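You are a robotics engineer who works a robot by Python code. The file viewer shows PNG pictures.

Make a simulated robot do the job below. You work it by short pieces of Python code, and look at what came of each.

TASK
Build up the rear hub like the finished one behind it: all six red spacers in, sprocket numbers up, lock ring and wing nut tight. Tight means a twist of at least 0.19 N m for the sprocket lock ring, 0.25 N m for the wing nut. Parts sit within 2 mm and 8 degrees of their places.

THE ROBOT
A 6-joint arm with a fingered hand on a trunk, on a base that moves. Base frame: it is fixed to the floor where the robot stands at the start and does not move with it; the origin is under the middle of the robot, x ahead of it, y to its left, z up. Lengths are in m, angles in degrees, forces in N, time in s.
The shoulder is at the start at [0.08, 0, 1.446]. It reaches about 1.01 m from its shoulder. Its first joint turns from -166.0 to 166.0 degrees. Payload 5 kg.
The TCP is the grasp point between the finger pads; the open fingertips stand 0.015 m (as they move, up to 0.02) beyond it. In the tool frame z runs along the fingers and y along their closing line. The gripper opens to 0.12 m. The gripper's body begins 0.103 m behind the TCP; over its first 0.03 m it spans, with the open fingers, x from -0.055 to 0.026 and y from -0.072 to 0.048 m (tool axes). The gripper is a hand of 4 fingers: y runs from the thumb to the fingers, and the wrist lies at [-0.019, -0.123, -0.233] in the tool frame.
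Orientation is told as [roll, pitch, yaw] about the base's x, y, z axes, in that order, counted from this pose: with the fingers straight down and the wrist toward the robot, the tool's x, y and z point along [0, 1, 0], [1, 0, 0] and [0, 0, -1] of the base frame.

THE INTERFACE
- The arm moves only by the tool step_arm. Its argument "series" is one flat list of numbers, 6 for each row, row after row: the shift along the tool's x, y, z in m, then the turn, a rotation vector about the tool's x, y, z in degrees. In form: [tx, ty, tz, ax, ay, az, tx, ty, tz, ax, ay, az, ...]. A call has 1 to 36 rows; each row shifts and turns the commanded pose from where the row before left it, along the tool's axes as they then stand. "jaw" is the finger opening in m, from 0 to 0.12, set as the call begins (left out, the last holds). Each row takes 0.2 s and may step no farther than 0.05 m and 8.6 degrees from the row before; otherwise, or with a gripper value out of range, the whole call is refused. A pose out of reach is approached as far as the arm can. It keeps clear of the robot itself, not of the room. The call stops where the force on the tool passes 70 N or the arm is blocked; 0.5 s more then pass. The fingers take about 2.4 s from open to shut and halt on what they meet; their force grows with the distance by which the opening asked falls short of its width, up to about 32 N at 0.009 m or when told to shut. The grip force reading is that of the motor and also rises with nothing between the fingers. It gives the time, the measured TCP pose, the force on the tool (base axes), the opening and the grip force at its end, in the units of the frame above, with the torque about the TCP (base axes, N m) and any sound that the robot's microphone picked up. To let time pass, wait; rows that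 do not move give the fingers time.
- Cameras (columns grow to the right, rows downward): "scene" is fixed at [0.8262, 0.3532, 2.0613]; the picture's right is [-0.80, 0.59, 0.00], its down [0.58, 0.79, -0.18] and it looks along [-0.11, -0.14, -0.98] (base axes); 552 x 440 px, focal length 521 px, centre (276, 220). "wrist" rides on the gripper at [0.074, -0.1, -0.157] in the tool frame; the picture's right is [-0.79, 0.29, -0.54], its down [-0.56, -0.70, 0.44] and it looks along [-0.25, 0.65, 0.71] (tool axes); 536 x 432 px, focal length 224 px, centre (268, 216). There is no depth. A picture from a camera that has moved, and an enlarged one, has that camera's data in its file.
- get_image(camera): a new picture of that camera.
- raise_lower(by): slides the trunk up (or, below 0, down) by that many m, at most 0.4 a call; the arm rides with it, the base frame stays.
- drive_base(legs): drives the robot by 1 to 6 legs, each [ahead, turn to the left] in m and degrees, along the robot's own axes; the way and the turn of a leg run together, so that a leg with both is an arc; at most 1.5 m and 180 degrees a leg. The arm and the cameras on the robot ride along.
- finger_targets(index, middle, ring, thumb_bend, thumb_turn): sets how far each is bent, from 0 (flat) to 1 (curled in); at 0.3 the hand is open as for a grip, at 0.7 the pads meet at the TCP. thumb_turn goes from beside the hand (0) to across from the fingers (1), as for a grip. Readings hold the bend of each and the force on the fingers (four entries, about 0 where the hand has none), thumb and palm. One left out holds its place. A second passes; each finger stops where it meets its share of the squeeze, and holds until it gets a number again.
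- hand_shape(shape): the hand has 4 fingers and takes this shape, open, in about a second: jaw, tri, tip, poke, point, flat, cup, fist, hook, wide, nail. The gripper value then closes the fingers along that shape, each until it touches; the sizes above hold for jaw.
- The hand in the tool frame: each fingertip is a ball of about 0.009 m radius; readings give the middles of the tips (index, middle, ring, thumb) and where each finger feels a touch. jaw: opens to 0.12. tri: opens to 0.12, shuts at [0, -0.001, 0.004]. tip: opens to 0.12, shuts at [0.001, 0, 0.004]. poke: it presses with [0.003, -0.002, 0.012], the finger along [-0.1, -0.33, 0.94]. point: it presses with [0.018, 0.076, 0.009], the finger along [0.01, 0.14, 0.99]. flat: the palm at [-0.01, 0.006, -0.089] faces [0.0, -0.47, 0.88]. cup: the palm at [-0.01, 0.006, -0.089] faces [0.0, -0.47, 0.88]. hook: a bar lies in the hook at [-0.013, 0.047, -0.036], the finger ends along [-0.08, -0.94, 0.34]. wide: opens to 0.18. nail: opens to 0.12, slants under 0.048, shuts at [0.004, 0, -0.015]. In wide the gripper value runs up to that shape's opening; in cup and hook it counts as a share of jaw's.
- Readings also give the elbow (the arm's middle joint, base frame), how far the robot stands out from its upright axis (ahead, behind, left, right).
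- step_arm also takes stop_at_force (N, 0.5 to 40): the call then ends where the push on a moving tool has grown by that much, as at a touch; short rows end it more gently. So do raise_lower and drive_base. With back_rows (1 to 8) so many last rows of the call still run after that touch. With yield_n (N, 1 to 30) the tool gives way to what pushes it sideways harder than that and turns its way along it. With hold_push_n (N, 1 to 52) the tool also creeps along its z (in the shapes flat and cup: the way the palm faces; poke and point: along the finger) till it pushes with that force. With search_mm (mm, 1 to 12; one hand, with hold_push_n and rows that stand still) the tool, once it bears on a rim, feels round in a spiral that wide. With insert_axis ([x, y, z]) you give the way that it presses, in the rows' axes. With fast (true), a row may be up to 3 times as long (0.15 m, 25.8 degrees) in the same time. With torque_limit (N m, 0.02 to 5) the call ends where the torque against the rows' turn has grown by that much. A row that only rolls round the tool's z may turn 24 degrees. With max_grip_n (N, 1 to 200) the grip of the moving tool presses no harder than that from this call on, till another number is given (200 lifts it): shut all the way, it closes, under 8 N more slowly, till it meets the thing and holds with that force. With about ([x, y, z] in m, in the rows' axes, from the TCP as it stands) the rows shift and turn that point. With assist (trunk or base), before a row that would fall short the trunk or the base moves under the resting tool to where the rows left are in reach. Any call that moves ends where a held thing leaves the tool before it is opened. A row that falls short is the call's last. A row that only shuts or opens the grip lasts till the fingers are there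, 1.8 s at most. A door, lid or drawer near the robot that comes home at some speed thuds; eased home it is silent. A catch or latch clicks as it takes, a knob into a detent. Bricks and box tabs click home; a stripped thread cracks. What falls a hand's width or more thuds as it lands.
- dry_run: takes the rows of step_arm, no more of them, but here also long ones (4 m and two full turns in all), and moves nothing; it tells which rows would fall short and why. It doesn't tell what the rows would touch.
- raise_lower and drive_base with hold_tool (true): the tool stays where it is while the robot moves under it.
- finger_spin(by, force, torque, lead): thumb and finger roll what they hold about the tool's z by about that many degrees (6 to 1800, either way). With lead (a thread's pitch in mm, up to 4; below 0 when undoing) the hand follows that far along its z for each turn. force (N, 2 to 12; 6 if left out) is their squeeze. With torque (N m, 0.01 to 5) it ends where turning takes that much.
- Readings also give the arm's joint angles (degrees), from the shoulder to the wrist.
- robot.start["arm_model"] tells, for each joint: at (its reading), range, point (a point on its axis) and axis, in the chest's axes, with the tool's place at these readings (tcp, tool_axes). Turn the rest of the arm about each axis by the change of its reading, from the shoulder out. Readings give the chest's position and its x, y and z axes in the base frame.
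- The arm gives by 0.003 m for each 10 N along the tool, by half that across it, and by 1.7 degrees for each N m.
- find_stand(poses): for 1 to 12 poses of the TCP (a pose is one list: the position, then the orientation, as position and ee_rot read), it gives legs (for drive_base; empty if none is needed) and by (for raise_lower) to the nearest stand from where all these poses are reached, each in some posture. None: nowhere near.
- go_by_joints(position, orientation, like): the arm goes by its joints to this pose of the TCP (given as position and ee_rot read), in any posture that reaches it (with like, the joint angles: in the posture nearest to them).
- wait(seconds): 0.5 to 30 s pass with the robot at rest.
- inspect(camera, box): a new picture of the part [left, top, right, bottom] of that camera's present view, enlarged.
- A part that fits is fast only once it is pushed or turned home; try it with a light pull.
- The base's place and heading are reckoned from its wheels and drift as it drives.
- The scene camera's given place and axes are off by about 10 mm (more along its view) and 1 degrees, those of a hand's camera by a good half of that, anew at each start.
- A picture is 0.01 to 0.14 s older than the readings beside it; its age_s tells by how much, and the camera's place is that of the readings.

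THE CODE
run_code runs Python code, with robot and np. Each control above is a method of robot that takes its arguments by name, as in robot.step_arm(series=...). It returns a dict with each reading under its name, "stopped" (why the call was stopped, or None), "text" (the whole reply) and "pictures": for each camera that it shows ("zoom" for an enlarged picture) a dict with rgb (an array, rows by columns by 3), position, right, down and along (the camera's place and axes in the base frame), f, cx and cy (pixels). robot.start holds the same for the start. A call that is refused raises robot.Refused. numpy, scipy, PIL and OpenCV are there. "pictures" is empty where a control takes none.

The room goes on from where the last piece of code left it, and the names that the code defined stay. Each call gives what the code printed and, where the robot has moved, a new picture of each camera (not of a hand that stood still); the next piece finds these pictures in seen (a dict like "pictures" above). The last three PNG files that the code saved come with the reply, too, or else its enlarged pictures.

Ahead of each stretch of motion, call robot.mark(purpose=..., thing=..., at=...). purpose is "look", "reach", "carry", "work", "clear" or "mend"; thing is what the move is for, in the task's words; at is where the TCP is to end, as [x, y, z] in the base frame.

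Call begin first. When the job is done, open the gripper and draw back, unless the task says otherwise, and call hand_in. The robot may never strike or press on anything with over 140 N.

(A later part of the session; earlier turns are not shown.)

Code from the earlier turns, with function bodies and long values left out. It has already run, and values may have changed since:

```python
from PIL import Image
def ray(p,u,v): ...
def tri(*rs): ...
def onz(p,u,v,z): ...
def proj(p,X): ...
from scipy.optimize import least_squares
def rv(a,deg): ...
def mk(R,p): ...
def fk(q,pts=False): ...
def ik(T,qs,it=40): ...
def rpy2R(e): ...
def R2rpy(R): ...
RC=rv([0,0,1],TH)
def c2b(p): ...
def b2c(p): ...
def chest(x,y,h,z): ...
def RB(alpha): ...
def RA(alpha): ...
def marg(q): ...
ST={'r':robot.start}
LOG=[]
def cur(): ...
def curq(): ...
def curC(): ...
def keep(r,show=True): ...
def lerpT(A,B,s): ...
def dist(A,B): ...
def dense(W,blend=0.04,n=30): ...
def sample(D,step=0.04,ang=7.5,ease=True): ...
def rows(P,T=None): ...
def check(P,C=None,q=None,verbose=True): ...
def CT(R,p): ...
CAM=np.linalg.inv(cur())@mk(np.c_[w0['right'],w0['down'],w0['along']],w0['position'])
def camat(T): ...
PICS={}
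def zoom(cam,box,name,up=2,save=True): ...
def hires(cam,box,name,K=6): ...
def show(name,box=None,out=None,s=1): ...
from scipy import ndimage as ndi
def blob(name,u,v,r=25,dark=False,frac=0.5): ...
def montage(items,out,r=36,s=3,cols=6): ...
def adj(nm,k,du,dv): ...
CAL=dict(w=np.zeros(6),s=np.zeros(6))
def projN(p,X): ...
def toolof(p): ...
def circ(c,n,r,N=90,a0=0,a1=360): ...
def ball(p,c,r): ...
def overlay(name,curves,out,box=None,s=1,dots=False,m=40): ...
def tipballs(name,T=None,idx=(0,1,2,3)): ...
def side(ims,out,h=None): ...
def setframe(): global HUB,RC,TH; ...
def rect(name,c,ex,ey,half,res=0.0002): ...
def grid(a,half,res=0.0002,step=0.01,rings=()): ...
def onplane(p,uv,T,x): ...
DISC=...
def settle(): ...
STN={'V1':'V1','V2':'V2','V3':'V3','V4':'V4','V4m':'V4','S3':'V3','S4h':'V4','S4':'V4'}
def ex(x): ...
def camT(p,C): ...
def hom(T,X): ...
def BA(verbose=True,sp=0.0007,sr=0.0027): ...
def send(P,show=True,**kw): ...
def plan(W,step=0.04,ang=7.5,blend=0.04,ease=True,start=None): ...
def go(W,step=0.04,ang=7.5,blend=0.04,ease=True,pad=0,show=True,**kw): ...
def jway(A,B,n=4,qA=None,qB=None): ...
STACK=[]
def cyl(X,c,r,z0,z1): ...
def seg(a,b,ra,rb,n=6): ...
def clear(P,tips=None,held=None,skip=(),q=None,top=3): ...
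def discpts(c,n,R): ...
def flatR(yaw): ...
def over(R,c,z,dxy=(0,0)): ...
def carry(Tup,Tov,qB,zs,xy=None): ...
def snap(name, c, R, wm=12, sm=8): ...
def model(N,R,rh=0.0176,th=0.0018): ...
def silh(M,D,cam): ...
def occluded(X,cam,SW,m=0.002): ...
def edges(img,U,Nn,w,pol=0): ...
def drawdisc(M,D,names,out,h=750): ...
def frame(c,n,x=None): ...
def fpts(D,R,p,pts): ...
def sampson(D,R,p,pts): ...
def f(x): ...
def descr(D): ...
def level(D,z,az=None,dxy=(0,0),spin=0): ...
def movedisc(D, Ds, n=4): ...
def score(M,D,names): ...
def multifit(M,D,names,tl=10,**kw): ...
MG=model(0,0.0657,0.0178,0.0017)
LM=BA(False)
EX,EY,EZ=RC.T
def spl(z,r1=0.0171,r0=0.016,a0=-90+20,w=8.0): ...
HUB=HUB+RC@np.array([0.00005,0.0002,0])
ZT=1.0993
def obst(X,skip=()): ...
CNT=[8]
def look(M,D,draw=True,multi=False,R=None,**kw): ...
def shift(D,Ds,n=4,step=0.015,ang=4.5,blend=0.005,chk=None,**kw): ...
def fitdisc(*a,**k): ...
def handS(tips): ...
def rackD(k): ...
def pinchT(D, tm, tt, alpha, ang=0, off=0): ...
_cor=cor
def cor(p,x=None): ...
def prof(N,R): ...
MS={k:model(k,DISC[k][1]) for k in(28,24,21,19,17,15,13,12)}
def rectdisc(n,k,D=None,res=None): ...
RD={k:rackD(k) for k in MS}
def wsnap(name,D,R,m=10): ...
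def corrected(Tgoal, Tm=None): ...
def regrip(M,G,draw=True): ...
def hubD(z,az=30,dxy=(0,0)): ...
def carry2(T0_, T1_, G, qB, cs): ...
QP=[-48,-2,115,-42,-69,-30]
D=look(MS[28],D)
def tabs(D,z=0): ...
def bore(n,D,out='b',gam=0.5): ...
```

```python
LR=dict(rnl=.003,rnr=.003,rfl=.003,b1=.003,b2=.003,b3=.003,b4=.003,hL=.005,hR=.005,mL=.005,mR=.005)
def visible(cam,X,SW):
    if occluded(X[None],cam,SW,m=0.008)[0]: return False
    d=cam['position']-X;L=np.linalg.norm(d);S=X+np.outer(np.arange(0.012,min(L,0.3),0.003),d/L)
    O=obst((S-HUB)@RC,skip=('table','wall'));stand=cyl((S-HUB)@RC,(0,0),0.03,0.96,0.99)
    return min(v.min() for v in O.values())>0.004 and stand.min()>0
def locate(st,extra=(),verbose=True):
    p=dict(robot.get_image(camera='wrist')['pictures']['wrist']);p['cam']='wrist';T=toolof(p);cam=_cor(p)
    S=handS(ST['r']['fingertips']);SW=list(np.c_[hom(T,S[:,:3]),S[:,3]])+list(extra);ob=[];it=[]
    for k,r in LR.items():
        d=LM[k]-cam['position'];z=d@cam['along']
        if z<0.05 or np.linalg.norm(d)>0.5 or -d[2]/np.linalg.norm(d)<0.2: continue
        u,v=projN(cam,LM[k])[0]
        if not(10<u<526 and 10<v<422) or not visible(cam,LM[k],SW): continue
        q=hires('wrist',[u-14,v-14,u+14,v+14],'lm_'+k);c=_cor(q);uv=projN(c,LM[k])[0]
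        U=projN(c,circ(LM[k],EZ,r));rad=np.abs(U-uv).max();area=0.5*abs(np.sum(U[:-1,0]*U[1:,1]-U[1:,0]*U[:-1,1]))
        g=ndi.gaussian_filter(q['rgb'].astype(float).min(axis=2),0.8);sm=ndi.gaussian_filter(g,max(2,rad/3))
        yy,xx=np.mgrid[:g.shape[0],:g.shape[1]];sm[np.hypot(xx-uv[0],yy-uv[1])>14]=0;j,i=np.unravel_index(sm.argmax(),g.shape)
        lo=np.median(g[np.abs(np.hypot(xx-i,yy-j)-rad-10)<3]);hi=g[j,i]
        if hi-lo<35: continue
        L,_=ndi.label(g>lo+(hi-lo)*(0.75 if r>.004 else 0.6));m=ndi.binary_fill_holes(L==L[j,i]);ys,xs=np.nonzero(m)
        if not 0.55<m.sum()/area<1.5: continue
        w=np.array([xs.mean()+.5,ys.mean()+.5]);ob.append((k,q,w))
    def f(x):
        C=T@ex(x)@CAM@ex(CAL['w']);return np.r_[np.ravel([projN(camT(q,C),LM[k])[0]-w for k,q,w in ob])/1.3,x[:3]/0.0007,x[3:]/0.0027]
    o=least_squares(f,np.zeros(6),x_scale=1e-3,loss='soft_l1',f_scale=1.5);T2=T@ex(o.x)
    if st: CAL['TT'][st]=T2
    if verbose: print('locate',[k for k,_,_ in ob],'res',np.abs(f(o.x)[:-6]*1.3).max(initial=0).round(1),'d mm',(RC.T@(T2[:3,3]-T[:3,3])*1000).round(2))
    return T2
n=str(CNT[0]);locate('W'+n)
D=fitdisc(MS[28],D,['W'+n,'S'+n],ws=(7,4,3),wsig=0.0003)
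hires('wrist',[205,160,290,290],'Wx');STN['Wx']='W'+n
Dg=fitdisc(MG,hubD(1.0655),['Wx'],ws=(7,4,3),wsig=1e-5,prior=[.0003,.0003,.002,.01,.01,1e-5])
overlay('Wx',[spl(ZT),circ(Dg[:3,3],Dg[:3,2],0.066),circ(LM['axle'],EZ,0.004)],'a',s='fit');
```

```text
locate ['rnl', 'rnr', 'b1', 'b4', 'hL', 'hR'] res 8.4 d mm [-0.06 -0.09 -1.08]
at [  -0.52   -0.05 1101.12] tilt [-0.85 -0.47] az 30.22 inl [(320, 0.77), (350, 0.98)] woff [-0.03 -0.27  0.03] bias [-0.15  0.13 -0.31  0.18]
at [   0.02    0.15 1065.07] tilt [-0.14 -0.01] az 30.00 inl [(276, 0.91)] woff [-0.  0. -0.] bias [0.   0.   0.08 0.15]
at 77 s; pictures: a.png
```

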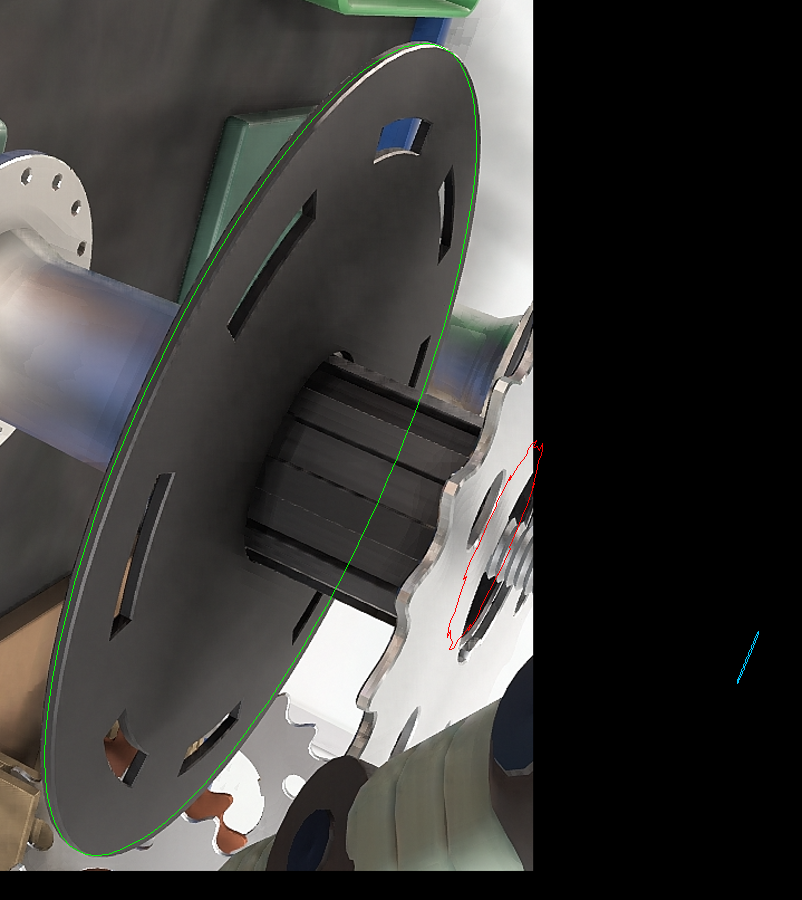

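```python
def at(D,z=None,xy=None):
    E=D.copy();c=b2c(D[:3,3])
    if z is not None: c[2]=z
    if xy is not None: c[:2]=xy
    E[:3,3]=c2b(c);return E
def look(M,D,draw=True,multi=False,R=None,loc=True,**kw):
    CNT[0]+=1;n=str(CNT[0]);snap(n,D[:3,3],(R or M['R'])+0.003);names=['W'+n,'S'+n]
    if loc:
        locate('W'+n,extra=[np.r_[x,0.004] for x in hom(D,discpts([0,0,0],[0,0,1],M['R']))]);kw.setdefault('wsig',0.0003)
    D=multifit(M,D,names,**kw) if multi else fitdisc(M,D,names,ws=(12,7,4,3),**kw)
    if draw: drawdisc(M,D,names,'a',h=560)
    return D
D=shift(D,[at(D,1.1008,(0.0001,0)),at(D,1.095,(0.0001,0))],step=0.0015,ang=1,blend=0.0002,stop_at_force=3)
D=look(MS[28],D)
```

```text
t 78.1 pos [0.7445, 0.2326, 1.0957] cart [-0.0321 -0.0114  1.0957] rot [-59.6, 9.5, 54.0] F [0.1, 0.0, -0.5] T [-0.03, 0.02, 0.0] w 0.1322 ff [0.0, 6.9, 0.0, 0.1, 6.8, 0.1]  
   err mm [-1.8  0.8 -0.9] deg [-0.05  0.09  0.  ]
locate ['rnl', 'b1', 'b4', 'hL', 'hR'] res 8.3 d mm [-0.17 -0.49  0.34]
at [  -0.06    0.13 1095.48] tilt [-1.14 -0.48] az 30.46 inl [(290, 0.57), (350, 0.97)] woff [-0.01 -0.32  0.06] bias [-0.27  0.05  0.35  0.19]
at 78 s; pictures: scene, wrist, a.png
```

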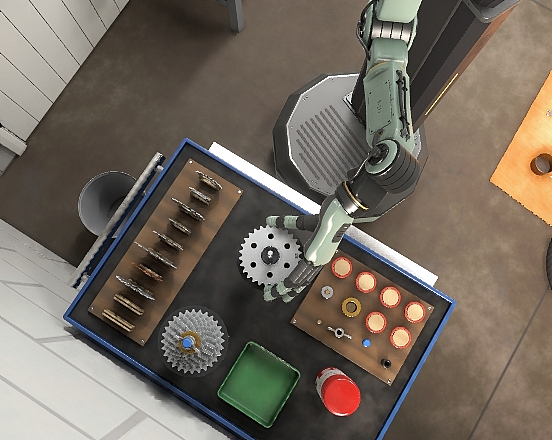

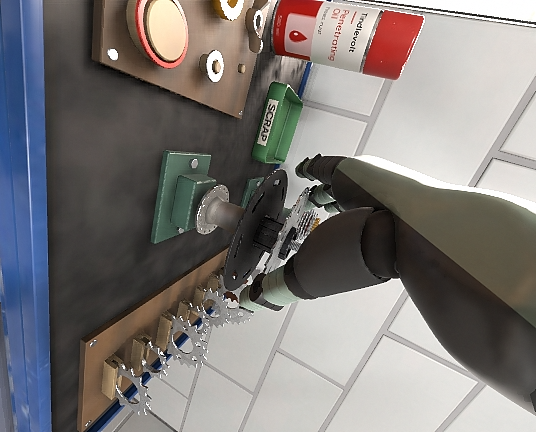

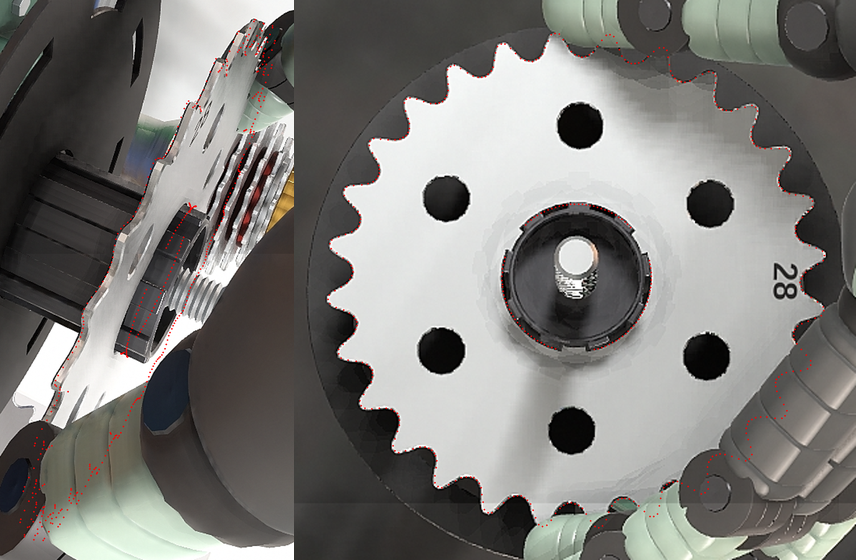

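```python
D=shift(D,at(D,1.079,(0.0001,0)),step=0.005,ang=1,stop_at_force=3.5)
hires('wrist',[20,0,260,150],'Wb');STN['Wb']='Wb';locate('Wb')
SPX={}
def ringM(ro,ri,th):
    M=model(0,ro,ri,th);return M
p=cor('S1')
for i,(u,v) in enumerate([(1142,492),(1243,555),(1345,618),(1448,681),(1284,723),(1388,787)]):
    SPX[i]=fitdisc(ringM(0.0208,0.0177,0.003),frame(onz(p,u/.7,v/.7,0.979),EZ),['S1'],ws=(6,4,3),hand=False,prior=[.002,.002,1e-5,1e-5,1e-5,1e-5])
c=SPX[0][:3,3]
overlay('Wb',[circ([c[0],c[1],z],EZ,r) for z,r in((0.9775,0.0208),(0.9805,0.0208),(0.9675,0.0195),(0.983,0.0165))],'b',s='fit');
```

```text
t 79.7 pos [0.7455, 0.2329, 1.0791] cart [-0.0311 -0.0115  1.0791] rot [-59.6, 9.6, 53.8] F [-0.9, -0.8, -1.3] T [-0.04, -0.01, -0.01] w 0.1322 ff [0.0, 6.6, 0.0, 0.0, 7.3, 0.0]  
   err mm [-0.9  0.8 -1. ] deg [-0.1   0.17 -0.2 ]
locate ['rnl', 'b1', 'b4', 'hL', 'hR', 'mL'] res 8.5 d mm [ 0.27  0.72 -0.1 ]
at [-68.13 133.34 979.  ] tilt [-0.  0.] az 337.12 inl [(360, 0.85)] woff [-0.  0. -0.] bias [-0.1   0.23  0.    0.  ]
at [-68.04 191.32 979.  ] tilt [-0.  0.] az 337.12 inl [(360, 0.87)] woff [-0. -0. -0.] bias [-0.02  0.19  0.    0.  ]
at [-68.01 249.39 979.  ] tilt [-0.  0.] az 337.12 inl [(360, 0.87)] woff [0. 0. 0.] bias [-0.12  0.14  0.    0.  ]
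at [-67.92 307.42 979.  ] tilt [-0.  0.] az 337.12 inl [(360, 0.86)] woff [-0. -0. -0.] bias [-0.08  0.12  0.    0.  ]
at [ -8.   249.24 979.  ] tilt [-0.  0.] az 337.12 inl [(360, 0.79)] woff [0. 0. 0.] bias [0.1  0.21 0.   0.  ]
at [ -7.83 307.31 979.  ] tilt [-0.  0.] az 337.12 inl [(360, 0.87)] woff [ 0.  0. -0.] bias [-0.04  0.12  0.    0.  ]
at 80 s; pictures: scene, wrist, b.png
```

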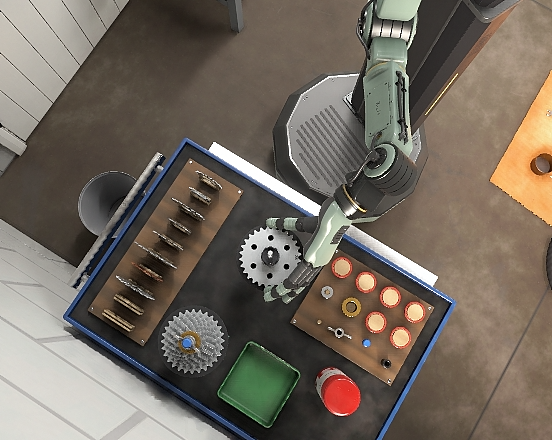

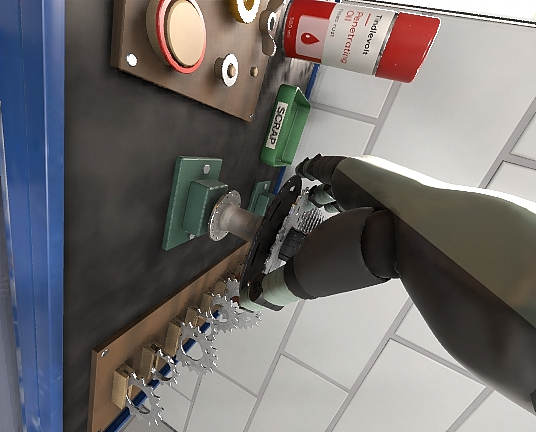

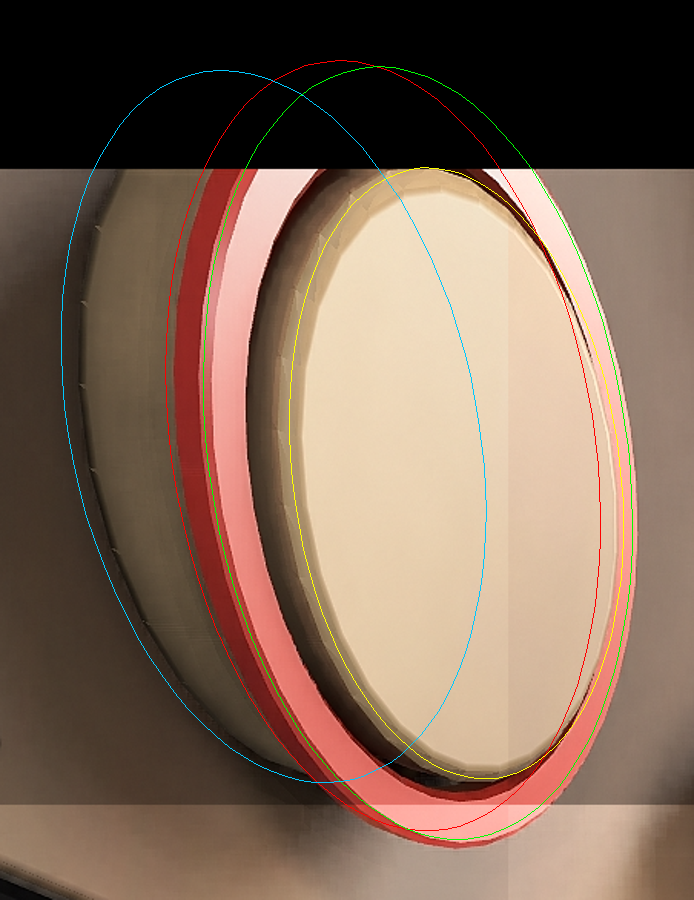

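```python
robot.mark(purpose='clear',thing='sprocket 28',at=[float(x) for x in ST['cmd'][:3,3]+0.06*EZ])
r=keep(robot.finger_targets(middle=0.11,thumb_bend=0.58));print(r['fingertips'])
D=look(MS[28],hubD(1.067))
```

```text
t 80.5 pos [0.7456, 0.2331, 1.0794] cart [-0.0309 -0.0113  1.0794] rot [-59.7, 9.5, 54.0] F [-0.2, 0.7, 1.2] T [0.01, 0.01, -0.01] w 0.137 ff [0.0, 0.1, 0.1, 0.0, 0.1, 0.0]  
[[0.0145, 0.11, -0.0238], [-0.0151, 0.1074, -0.0069], [-0.0397, 0.1035, -0.0148], [0.0027, -0.0381, 0.0077]]
locate ['rnl', 'b1', 'b4', 'hL', 'hR', 'mL'] res 8.7 d mm [ 0.24  0.78 -0.13]
at [  -0.42    0.1  1067.21] tilt [ 0.57 -1.52] az 29.69 inl [(396, 0.55), (380, 0.92)] woff [-0.   -0.22  0.01] bias [-0.36  0.1  -0.31  0.05]
at 81 s; pictures: scene, wrist, a.png
```

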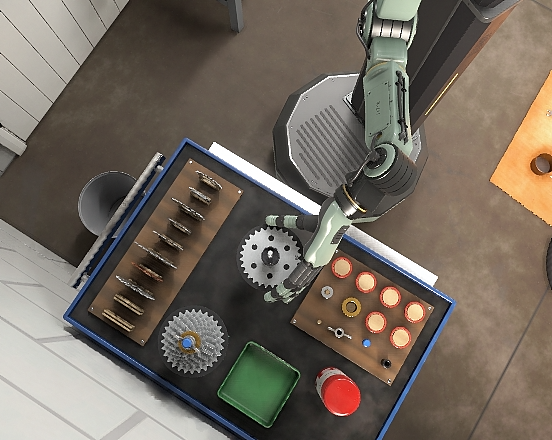

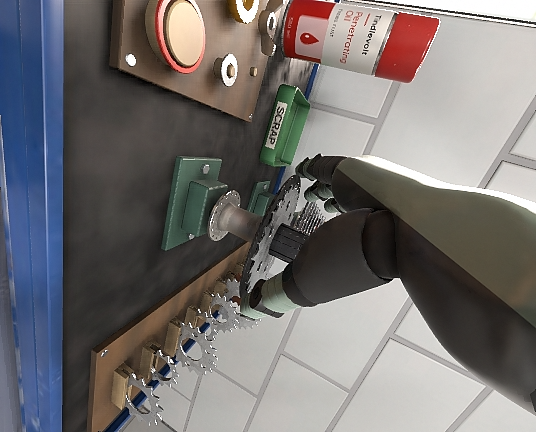

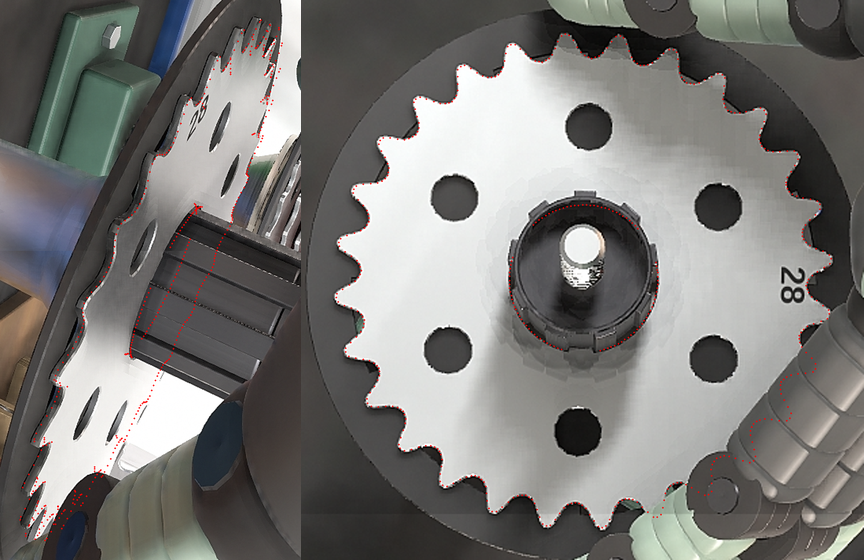

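```python
STACK[:]=[(0.066,1.065),(0.0587,1.067)]
MR=ringM(0.021,0.0177,0.0028)
TI,TT_=np.array([0.008,0.030,0.0055]),np.array([0,-0.030,0.003])
JT=[[0.008,0.036,0.0055],[-0.014,0.036,0.0055],[-0.036,0.036,0.002],[0,-0.036,0.003]]
def spD(i,az=45): c=b2c(SPX[i][:3,3]);return mk(RC@rv([0,0,1],az),c2b([c[0],c[1],0.9793]))
Tg=pinchT(spD(0),TI,TT_,45);clear([Tg],JT,q=QP)
back=RC@np.array([np.cos(np.radians(120)),np.sin(np.radians(120)),0])
A=ST['cmd'].copy();A[:3,3]+=0.028*EZ+0.012*back
B=A.copy();B[:3,3]+=0.045*back
C1=lerpT(B,Tg,0.8);C1[2,3]=1.07
Tpre=Tg.copy();Tpre[2,3]+=0.022
P1=plan([A,B],step=0.025,blend=0.015);P2=plan([C1,Tpre],step=0.016,blend=0.04,start=B)
clear(P1);check(P1+P2);clear(P2,JT);clear(P2[:4])
robot.mark(purpose='reach',thing='red spacer 1',at=[float(x) for x in Tg[:3,3]])
send(P1);r=send(P2,jaw=0.054,max_grip_n=200);print(r['shape'],r['fingertips'])
```

```text
clear: [(('hand', 'table'), 1.6, 0), (('hand', 'st0'), 78.2, 0), (('hand', 'st1'), 85.3, 0)]
clear: [(('hand', 'st0'), 9.9, 0), (('hand', 'st1'), 14.7, 0), (('hand', 'body'), 39.9, 0)]
rows 17 margin 27 err 0.0 maxdq 3.5 end q [-62.  -7. 111. -40. -56.  -8.]
clear: [(('hand', 'st0'), 14.6, 1), (('hand', 'st1'), 15.0, 0), (('hand', 'table'), 23.6, 11)]
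clear: [(('hand', 'st0'), 32.2, 2), (('hand', 'st1'), 37.2, 2), (('hand', 'body'), 65.0, 0)]
t 81.9 pos [0.7017, 0.2701, 1.1077] cart [-0.057   0.0398  1.1077] rot [-59.7, 9.5, 54.0] F [-0.1, 0.4, 0.7] T [0.0, -0.03, -0.02] w 0.1375 ff [0.0, 0.0, 0.1, 0.1, 0.1, 0.0]  
   err mm [ 1.7  2.7 -0.4] deg [-0.14  0.03  0.02]
t 84.6 pos [0.655, 0.3541, 1.0064] cart [-0.0673  0.1354  1.0064] rot [-44.4, -6.5, 63.8] F [0.3, -0.6, 0.5] T [-0.01, 0.01, 0.02] w 0.0545 ff [0.0, 0.0, 0.0, 0.0, 0.1, 0.0]  
   err mm [ 1.4  2.4 -0.7] deg [-0.19  0.54 -0.33]
jaw [[0.0082, 0.0359, 0.0055], [-0.0146, 0.036, 0.0051], [-0.0369, 0.0361, 0.0001], [0.0, -0.037, 0.0041]]
at 85 s; pictures: scene, wrist
```

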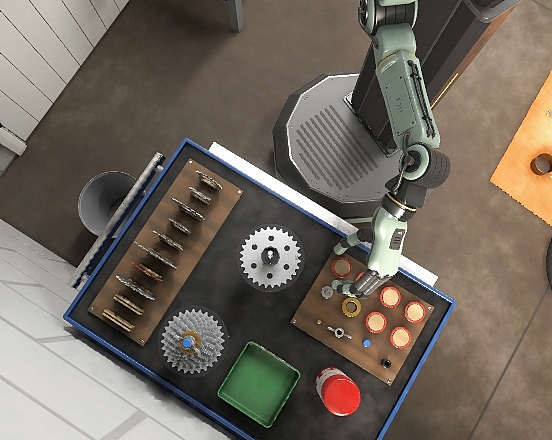

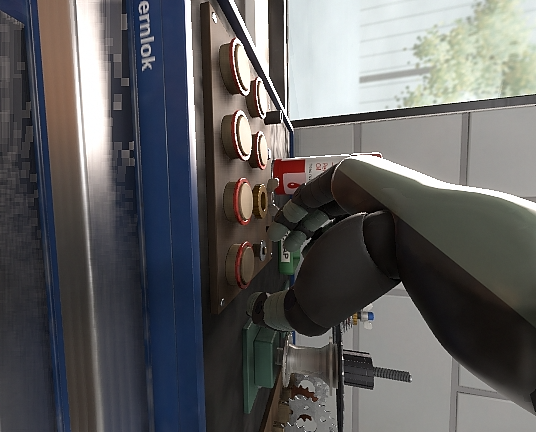

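```python
def pose():
    # best estimate of the resting tool pose: mean of the reading and the hand camera's stated place
    p=robot.get_image(camera='wrist')['pictures']['wrist'];return lerpT(cur(),toolof(p),0.5)
def tipsin(D,idx=(0,3),T=None):
    Di=np.linalg.inv(D)@(cur() if T is None else T);r=ST['r']
    print('tips',[(hom(Di,np.array(r['fingertips'][i]))*1000).round(1).tolist() for i in idx],'touch',[(hom(Di,np.array(t))*1000).round(1).tolist() for t in (r.get('touch') or []) if t is not None],'grip',r['gripper_force'])
Tm=locate(None);print(b2c(Tm[:3,3]),b2c(pose()[:3,3]))
TT_=np.array([0,-0.030,0.004]);Tg=pinchT(spD(0),TI,TT_,45);Tg[2,3]+=0.0005
r=go(corrected(Tg,lerpT(Tm,pose(),0.5)),step=0.008,stop_at_force=3);tipsin(spD(0))
if not r['stopped']:
    r=keep(robot.step_arm(series=[0]*6,jaw=0.037,max_grip_n=4));tipsin(spD(0))
Dsp=spD(0);snap('g',Dsp[:3,3],0.04);side([Image.fromarray(PICS[n]['rgb']) for n in('Wg','Sg')],'a',h=600)
```

```text
locate ['b1', 'b2', 'b4'] res 1.4 d mm [-0.87  0.78 -0.48]
[-0.0683  0.1336  1.0067] [-0.0674  0.1341  1.0068]
t 86.2 pos [0.654, 0.3521, 0.9863] cart [-0.069   0.1339  0.9863] rot [-44.2, -6.1, 63.2] F [0.3, 0.0, 0.4] T [0.01, 0.02, 0.01] w 0.0544 ff [0.0, 0.0, 0.0, 0.0, 0.6, 0.1]  
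   err mm [0.8 1.5 0. ] deg [ 0.18  0.5  -0.24]
tips [[36.5, 0.1, 1.2], [-36.8, 1.2, 0.1]] touch [[-40.7, -2.1, -11.7]] grip 0.0
t 87.5 pos [0.654, 0.3522, 0.9861] cart [-0.069   0.134   0.9861] rot [-44.2, -6.1, 63.3] F [-0.1, -0.5, 0.2] T [-0.01, 0.06, -0.03] w 0.0391 ff [2.8, 0.1, 0.0, 0.1, 2.9, 0.0]  
tips [[29.0, 1.1, 0.1], [-28.5, 1.0, 1.3]] touch [[21.7, 1.1, 1.7], [-20.9, 0.5, 1.3]] grip 3.6
at 87 s; pictures: scene, wrist, a.png
```

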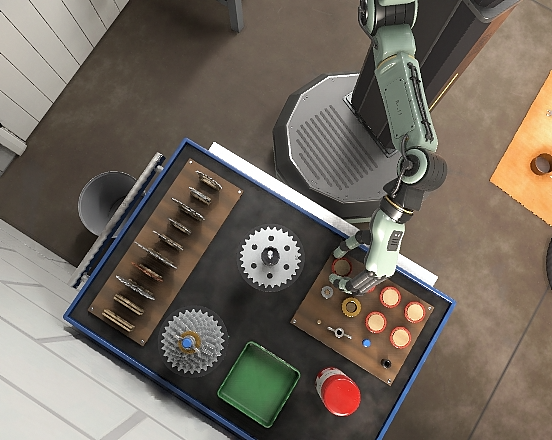

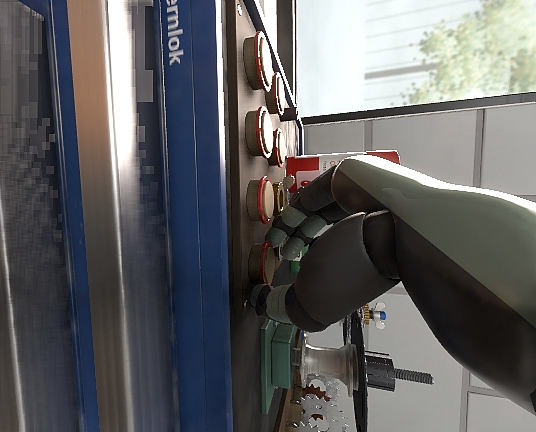

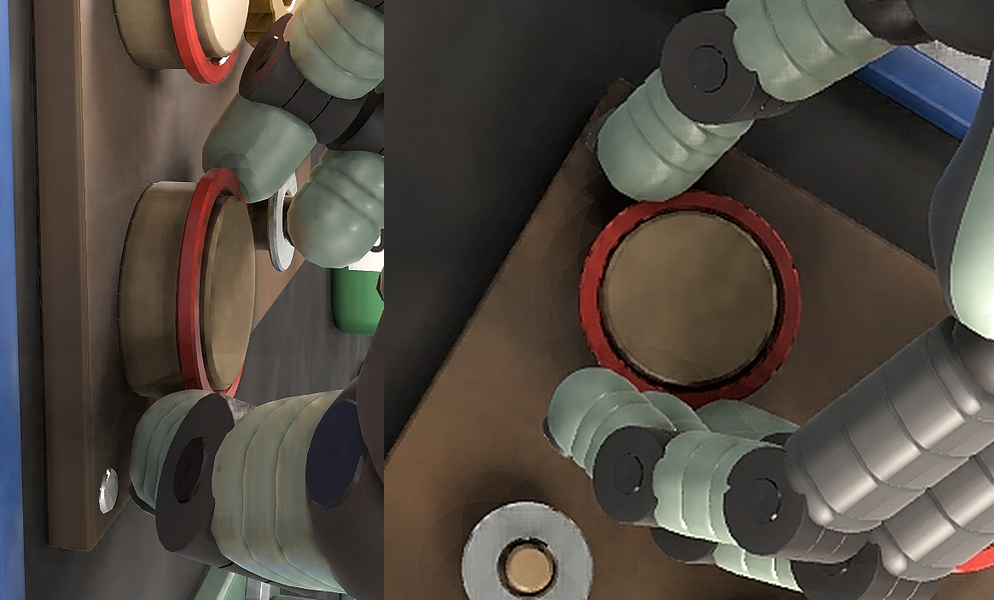

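```python
def carry_ring(Dsp,z1=1.1035,az=45,Rr=0.021):
    G=np.linalg.inv(pose())@Dsp;Gi=np.linalg.inv(G);off=ST['cmd']@np.linalg.inv(pose())
    c=b2c(Dsp[:3,3]);A=ST['cmd'].copy();A[2,3]+=0.012
    P=plan(A,step=0.008,ease=False)
    B=A.copy();B[2,3]=A[2,3]+0.10
    W=[B,hubD(1.175,az,(c[0]*0.35,c[1]*0.35))@Gi,hubD(1.165,az)@Gi,hubD(1.135,az)@Gi,hubD(z1,az)@Gi]
    for w in W[1:]: w[:3,3]+=ST['cmd'][:3,3]-pose()[:3,3] if False else 0
    P+=plan(W,step=0.03,blend=0.03,start=A)
    return P,G
P,Gs=carry_ring(Dsp);check(P);clear(P[2:],held=hom(Gs,circ([0,0,0],[0,0,1],0.019)),top=4)
robot.mark(purpose='carry',thing='red spacer 1',at=[float(x) for x in (hubD(1.079,45)@np.linalg.inv(Gs))[:3,3]])
r=send(P);print(r['fingertips'],r['gripper_force'])
D=look(MR,pose()@Gs,R=0.03,multi=True,tl=6)
```

```text
rows 15 margin 15 err 0.0 maxdq 5.2 end q [-36.  -2. 124. -12. -64. -41.]
clear: [(('hand', 'body'), 2.6, 12), (('held', 'body'), 3.6, 12), (('held', 'axle'), 13.0, 10), (('hand', 'axle'), 14.0, 10)]
t 91.0 pos [0.7693, 0.2551, 1.1085] cart [-0.0005 -0.0003  1.1085] rot [-44.1, -6.1, 62.9] F [0.9, -0.4, -0.9] T [-0.01, -0.04, 0.01] w 0.0376 ff [1.8, 0.0, 0.0, 0.1, 1.9, 0.1]  
   err mm [ 0.9 -0.  -1.8] deg [ 0.1   0.08 -0.31]
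[[0.0085, 0.0282, 0.0054], [-0.0143, 0.0256, 0.0042], [-0.0357, 0.0207, 0.0003], [-0.0002, -0.0298, 0.0032]] 1.7
locate ['b1', 'b4', 'hL', 'hR'] res 2.1 d mm [-0.16  0.46  0.39]
at [   1.03   -0.27 1102.39] tilt [0.2  0.68] az 44.63 inl [(216, 0.83), (209, 0.95)] woff [ 0.03 -0.34  0.03] bias [ 0.02  0.1  -0.24 -0.11]
at 91 s; pictures: scene, wrist, a.png
```

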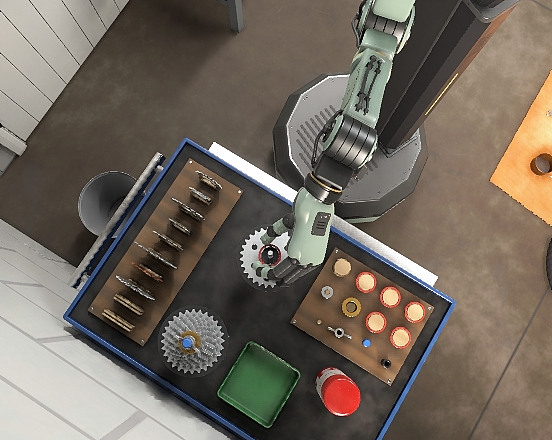

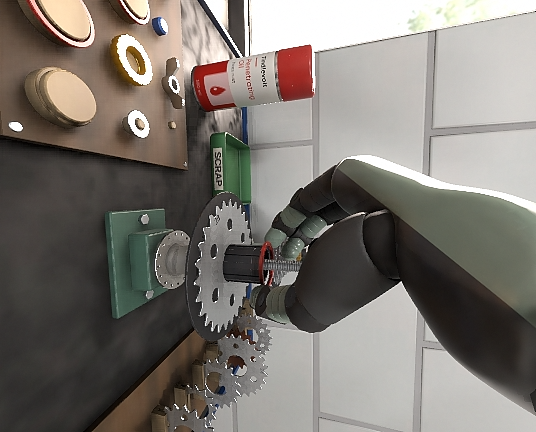

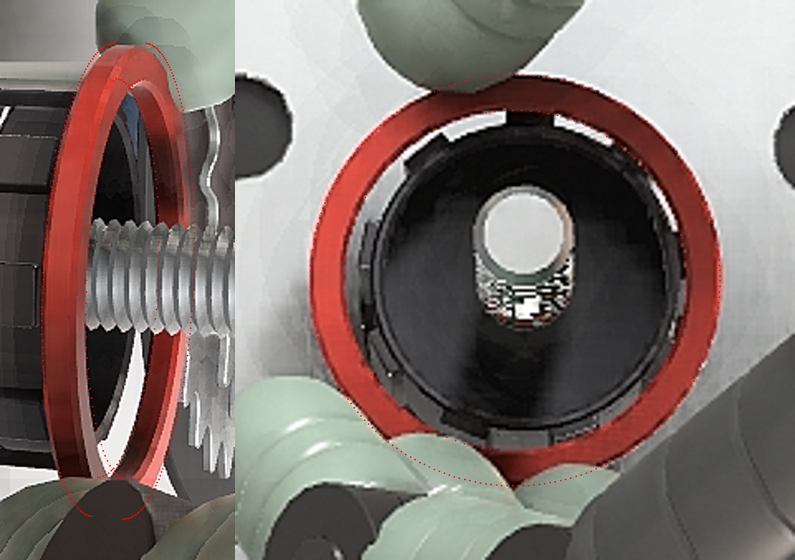

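```python
D=shift(D,[at(D,1.1018,(0,0)),at(D,1.094,(0,0))],step=0.002,ang=1,blend=0.0002,stop_at_force=2.5)
D=look(MR,D,R=0.03);print(ST['r']['fingertips'],ST['r']['gripper_force'])
```

```text
t 92.9 pos [0.7677, 0.2571, 1.1012] cart [-0.0012  0.0022  1.1012] rot [-44.1, -6.1, 62.9] F [-0.1, 0.1, 0.3] T [0.03, -0.01, -0.04] w 0.0356 ff [2.1, 0.0, 0.1, 0.0, 1.7, 0.1]  
   err mm [ 1.2  2.2 -0.7] deg [ 0.1   0.08 -0.31]
locate ['b1', 'b4', 'hL', 'hR'] res 2.8 d mm [ 0.48 -0.46 -1.1 ]
at [  -0.2    -0.37 1093.75] tilt [-0.77  1.77] az 44.63 inl [(198, 0.92), (214, 0.97)] woff [-0.01  0.13 -0.01] bias [-0.08  0.09 -0.2  -0.17]
[[0.0085, 0.0282, 0.0054], [-0.0143, 0.0256, 0.0042], [-0.0357, 0.0207, 0.0003], [0.0005, -0.0298, 0.0038]] 1.1
at 93 s; pictures: scene, wrist, a.png
```

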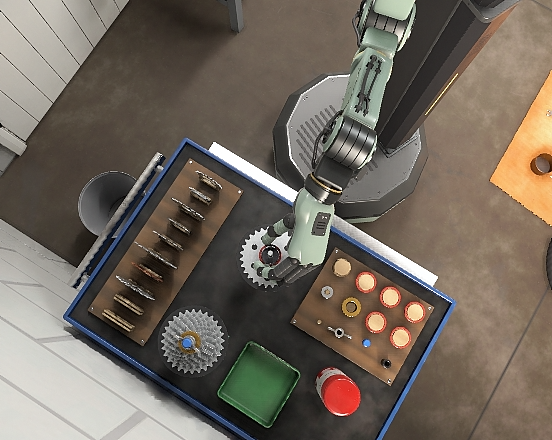

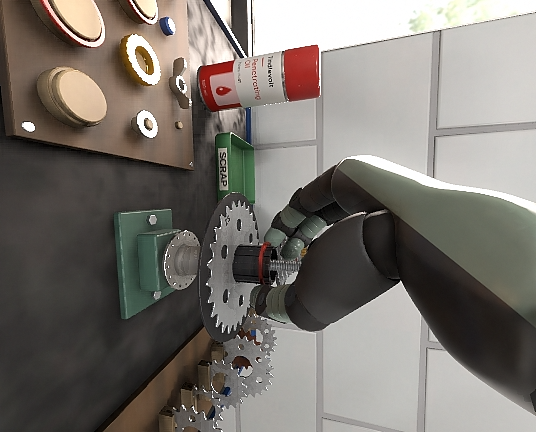

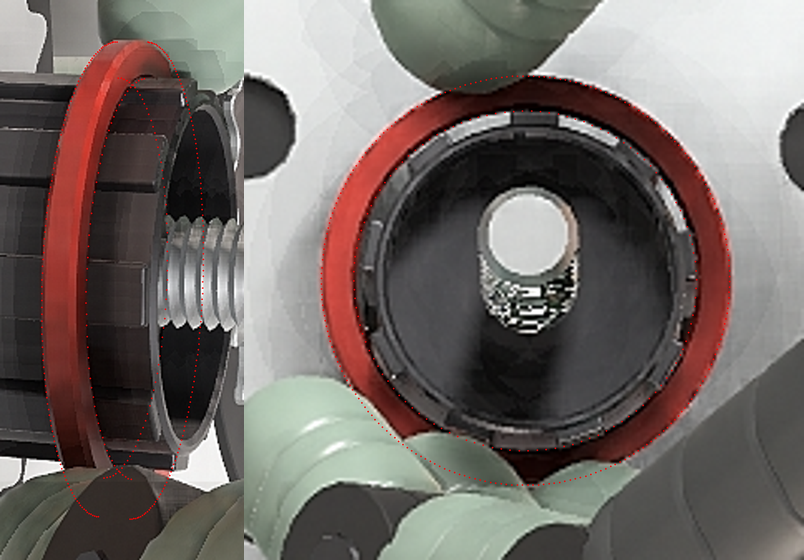

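```python
def release_ring(D,zlow,lift=0.06):
    D=shift(D,at(D,zlow,(0,0)),step=0.006,ang=1,stop_at_force=3)
    robot.mark(purpose='clear',thing='red spacer',at=[float(x) for x in ST['cmd'][:3,3]+lift*EZ])
    A=ST['cmd'].copy();A[:3,3]+=lift*EZ
    return send([ST['cmd']]*3+plan(A,step=0.025),jaw=0.058,max_grip_n=200)
r=release_ring(D,1.081);print(r['fingertips'])
Dq=look(MR,hubD(1.0693,45),R=0.03,loc=False)
def pinchpar(k):
    N=DISC[k][2];Rp=DISC[k][1]-0.002
    return (0,0) if N%2==0 else (90/N,-(Rp+0.008)*np.sin(np.radians(90/N)))
tips24=[[0.0145,0.11,-0.0238],[-0.0147,0.088,0.0],[-0.0397,0.1035,-0.0148],[-0.003,-0.041,0.007]]
Tg=pinchT(RD[24],tips24[1],tips24[3],32,*pinchpar(24));clear([Tg],tips24,q=[-22,20,90,-35,-75,93],top=4)
```

```text
t 94.1 pos [0.7668, 0.2567, 1.089] cart [-0.0022  0.0022  1.089 ] rot [-44.0, -6.3, 62.9] F [0.8, 0.0, 0.8] T [-0.01, 0.02, 0.0] w 0.0369 ff [1.4, 0.0, 0.0, 0.0, 1.3, 0.1]  
   err mm [ 0.1  1.8 -0.2] deg [ 0.3  -0.01 -0.3 ]
t 97.1 pos [0.7667, 0.2561, 1.1495] cart [-0.0025  0.0017  1.1495] rot [-44.0, -6.2, 63.1] F [0.0, 1.0, 0.3] T [0.0, 0.02, -0.01] w 0.0563 ff [0.0, 0.1, 0.0, 0.0, 0.0, 0.0]  
   err mm [-0.3  1.3  0.3] deg [ 0.24  0.07 -0.1 ]
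[[0.0078, 0.0384, 0.005], [-0.0133, 0.0378, 0.0043], [-0.0354, 0.0377, 0.0005], [-0.0001, -0.041, 0.0043]]
at [  -0.02   -0.19 1071.6 ] tilt [-4.1  -2.45] az 45.05 inl [(242, 0.71), (283, 0.86)] woff [ 0.11 -0.37  0.  ] bias [-0.46  0.01 -0.16 -0.17]
clear: [(('hand', 'rack24'), 3.6, 0), (('hand', 'rack17'), 28.5, 0), (('hand', 'rack19'), 35.3, 0), (('hand', 'rackrust'), 38.4, 0)]
at 97 s; pictures: scene, wrist, a.png
```

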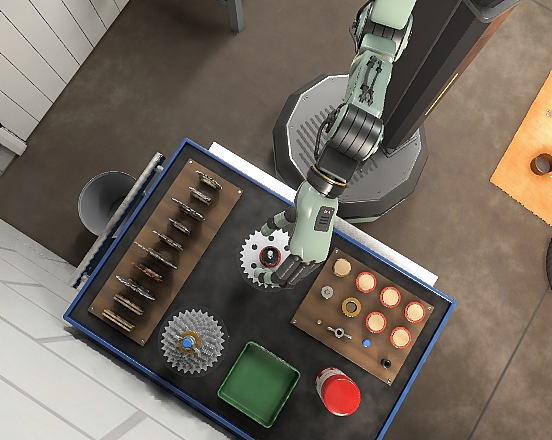

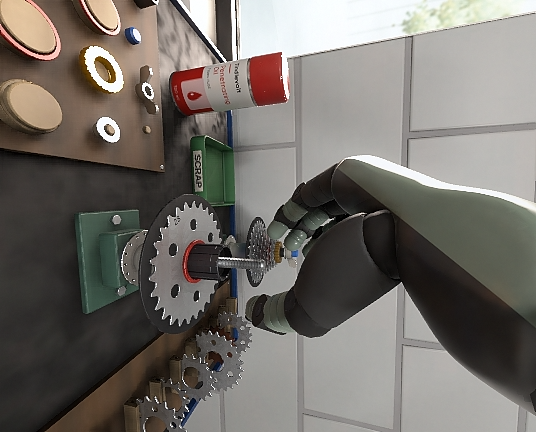

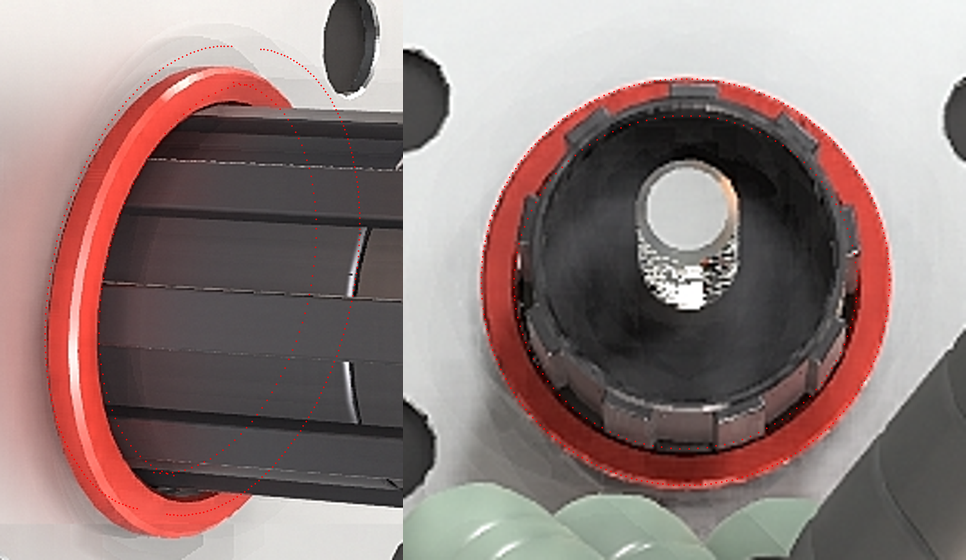

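```python
_occ=occluded
def occluded(X,cam,SW,m=0.002):
    o=_occ(X,cam,SW,m);A=(X-HUB)@RC;c=b2c(cam['position']);d=c-A;d/=np.linalg.norm(d,axis=1)[:,None]
    for t in np.arange(0.002,0.06,0.001):
        S=A+d*t;rr=np.hypot(S[:,0],S[:,1]);o|=((rr<0.0172)&(S[:,2]<ZT)&(S[:,2]>1.06))|((rr<0.0055)&(S[:,2]<1.1391)&(S[:,2]>1.06))
    return o
QR=[-22,20,90,-35,-75,93]
def to_rack(k,mid,thumb,tipsg,alpha=32,h=0.03,zs=(1.165,1.15,1.12),**fk_):
    Tg=pinchT(RD[k],tipsg[1],tipsg[3],alpha,*pinchpar(k));robot.mark(purpose='reach',thing='sprocket %d'%k,at=[float(x) for x in Tg[:3,3]])
    Ta=Tg.copy();Ta[2,3]+=h+0.045;Tb=Tg.copy();Tb[2,3]+=h
    J=jway(ST['cmd'],Ta,4,qB=QR);p0,p1=ST['cmd'][:3,3],Ta[:3,3]
    for w,s,z in zip(J,(0.25,0.55,0.82),zs): w[:3,3]=p0*(1-s)+p1*s;w[2,3]=max(z,p1[2])
    P=plan(J+[Ta,Tb],step=0.03,ang=7.5,blend=0.04);check(P);clear(P,tipsg,top=4)
    return P
P=to_rack(24,0.205,0.64,tips24,zs=(1.18,1.17,1.13))
```

```text
rows 21 margin 19 err 0.0 maxdq 9.0 end q [-21.  18.  92. -34. -76.  91.]
clear: [(('hand', 'rack24'), 11.9, 20), (('hand', 'axle'), 28.7, 0), (('hand', 'body'), 42.5, 0), (('hand', 'rack17'), 45.4, 20)]
at 97 s; pictures: none, as the robot has not moved
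```

```python
r=keep(robot.finger_targets(index=0.03,middle=0.205,ring=0.1,thumb_bend=0.64,thumb_turn=1.0));print(r['fingertips'])
r=send(P[:-4]);print(r['bend'],r['fingertips'])
```

```text
t 98.3 pos [0.7668, 0.2561, 1.1493] cart [-0.0024  0.0016  1.1493] rot [-44.1, -6.0, 62.9] F [0.8, -0.1, -0.2] T [0.0, -0.02, -0.02] w 0.0982 ff [0.0, 0.0, 0.1, 0.0, 0.0, 0.0]  
[[0.0121, 0.0916, -0.0086], [-0.015, 0.0872, 0.0019], [-0.0391, 0.0912, -0.0099], [0.0, -0.0199, 0.005]]
t 102.2 pos [0.9306, 0.1485, 1.1118] cart [ 0.1066 -0.1612  1.1118] rot [25.9, -5.2, -48.4] F [-0.2, -0.7, 0.2] T [0.0, -0.04, -0.02] w 0.143 ff [0.0, 0.1, 0.0, 0.0, 0.0, 0.0]  
   err mm [-0.6  0.  -1.8] deg [-0.08  0.14 -0.53]
[0.0, 0.2, 0.1, 0.16, 1.0] [[0.0141, 0.1128, -0.027], [-0.0148, 0.089, 0.0009], [-0.0399, 0.1018, -0.0144], [-0.0034, -0.0395, 0.0075]]
at 102 s; pictures: scene, wrist
```

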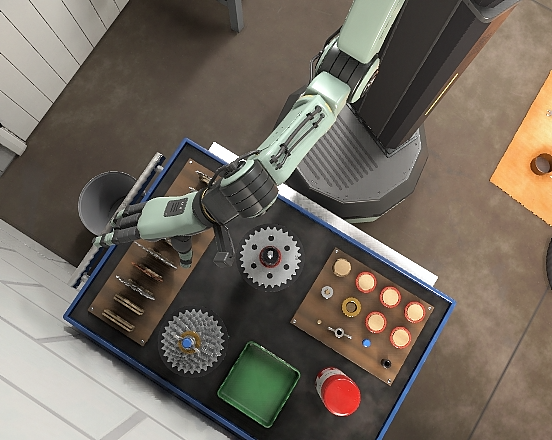

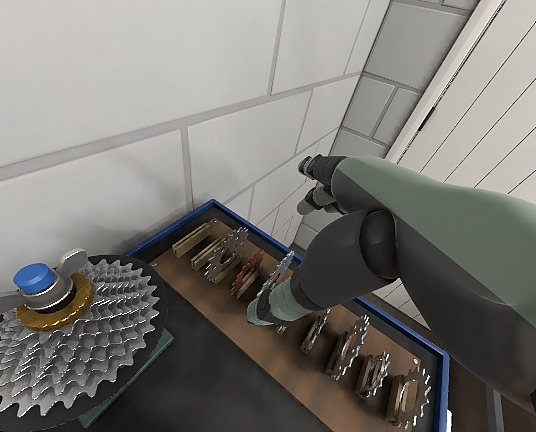

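```python
def grip_sprocket(k,mid_close,thumb_close,alpha=32,cap=10,h=0.025):
    tp=np.array(ST['r']['fingertips']);u=tp[1]-tp[3];L=np.linalg.norm(u);need=2*(DISC[k][1]+0.0064);g=(L-need)/2;u/=L
    print('spread',L.round(4),'margin per side over the teeth',((L-2*(DISC[k][1]+0.009))/2).round(4));assert L>2*(DISC[k][1]+0.009)+0.005
    tm=tp[1]+[0,-g,0.0015];tt=tp[3]+[0,g,0.0005]
    Tg=pinchT(RD[k],tm,tt,alpha,*pinchpar(k));T=Tg.copy();T[2,3]+=h;clear([Tg],tp)
    if dist(ST['cmd'],T)[0]>0.012:
        A=T.copy();A[2,3]=max(T[2,3],min(ST['cmd'][2,3]-0.005,T[2,3]+0.035));r=go([A,T],step=0.02,ang=6,blend=0.02)
    wsnap('Wg',RD[k],DISC[k][1],14);STN.pop('Wg',None)
    Dm=fitdisc(MS[k],RD[k],['Wg'],ws=(8,5,3),wsig=1e-5,prior=[.001,.001,.001,.005,.005,.01],verbose=False);print('seen offset mm',((b2c(Dm[:3,3])-b2c(RD[k][:3,3]))*1000).round(1))
    Dm=mk(RD[k][:3,:3],Dm[:3,3]);Tg=pinchT(Dm,tm,tt,alpha,*pinchpar(k))
    r=go(corrected(Tg,toolof('Wg')),step=0.012,ang=4,stop_at_force=3.5,max_grip_n=cap);tipsin(Dm,(1,3))
    if r['stopped']: return None
    r=keep(robot.finger_targets(middle=mid_close,thumb_bend=thumb_close));tipsin(Dm,(1,3))
    return np.linalg.inv(pose())@Dm
G=grip_sprocket(24,0.36,0.85)
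```

```text
spread 0.1292 margin per side over the teeth 0.005
clear: [(('hand', 'rack24'), 3.8, 0), (('hand', 'rack17'), 28.6, 0), (('hand', 'rack19'), 35.9, 0)]
t 103.8 pos [0.9447, 0.1408, 1.0508] cart [ 0.1166 -0.1738  1.0508] rot [31.6, -0.6, -61.1] F [-0.1, -0.6, 0.7] T [-0.01, 0.01, -0.01] w 0.143 ff [0.0, 0.0, 0.0, 0.1, 0.0, 0.1]  
   err mm [ 0.9  0.2 -1.2] deg [ 0.01  0.51 -0.35]
seen offset mm [-0.4  0.7 -0.2]
t 105.3 pos [0.9429, 0.1383, 1.025] cart [ 0.114  -0.1754  1.025 ] rot [31.6, -0.6, -61.1] F [0.9, 0.4, -0.2] T [0.04, -0.03, -0.02] w 0.1462 ff [0.1, 0.0, 0.0, 0.0, 0.1, 0.1]  
   err mm [-0.8 -0.1 -2. ] deg [ 0.01  0.51 -0.35]
tips [[66.8, -0.4, 2.0], [-68.4, -1.4, 5.0]] touch [] grip 0.0
t 106.6 pos [0.9422, 0.139, 1.0256] cart [ 0.1136 -0.1745  1.0256] rot [31.7, -0.8, -60.9] F [-2.4, 0.2, -0.4] T [0.02, 0.03, 0.06] w 0.1365 ff [0.0, 4.9, 0.1, 0.0, 6.0, 0.0]  
tips [[56.5, -3.9, 1.2], [-57.5, 0.9, -1.7]] touch [[50.9, -1.9, 0.2], [-49.1, 1.4, -0.9]] grip 5.2
at 107 s; pictures: scene, wrist, 544_zoom.png, 545_zoom.png
```

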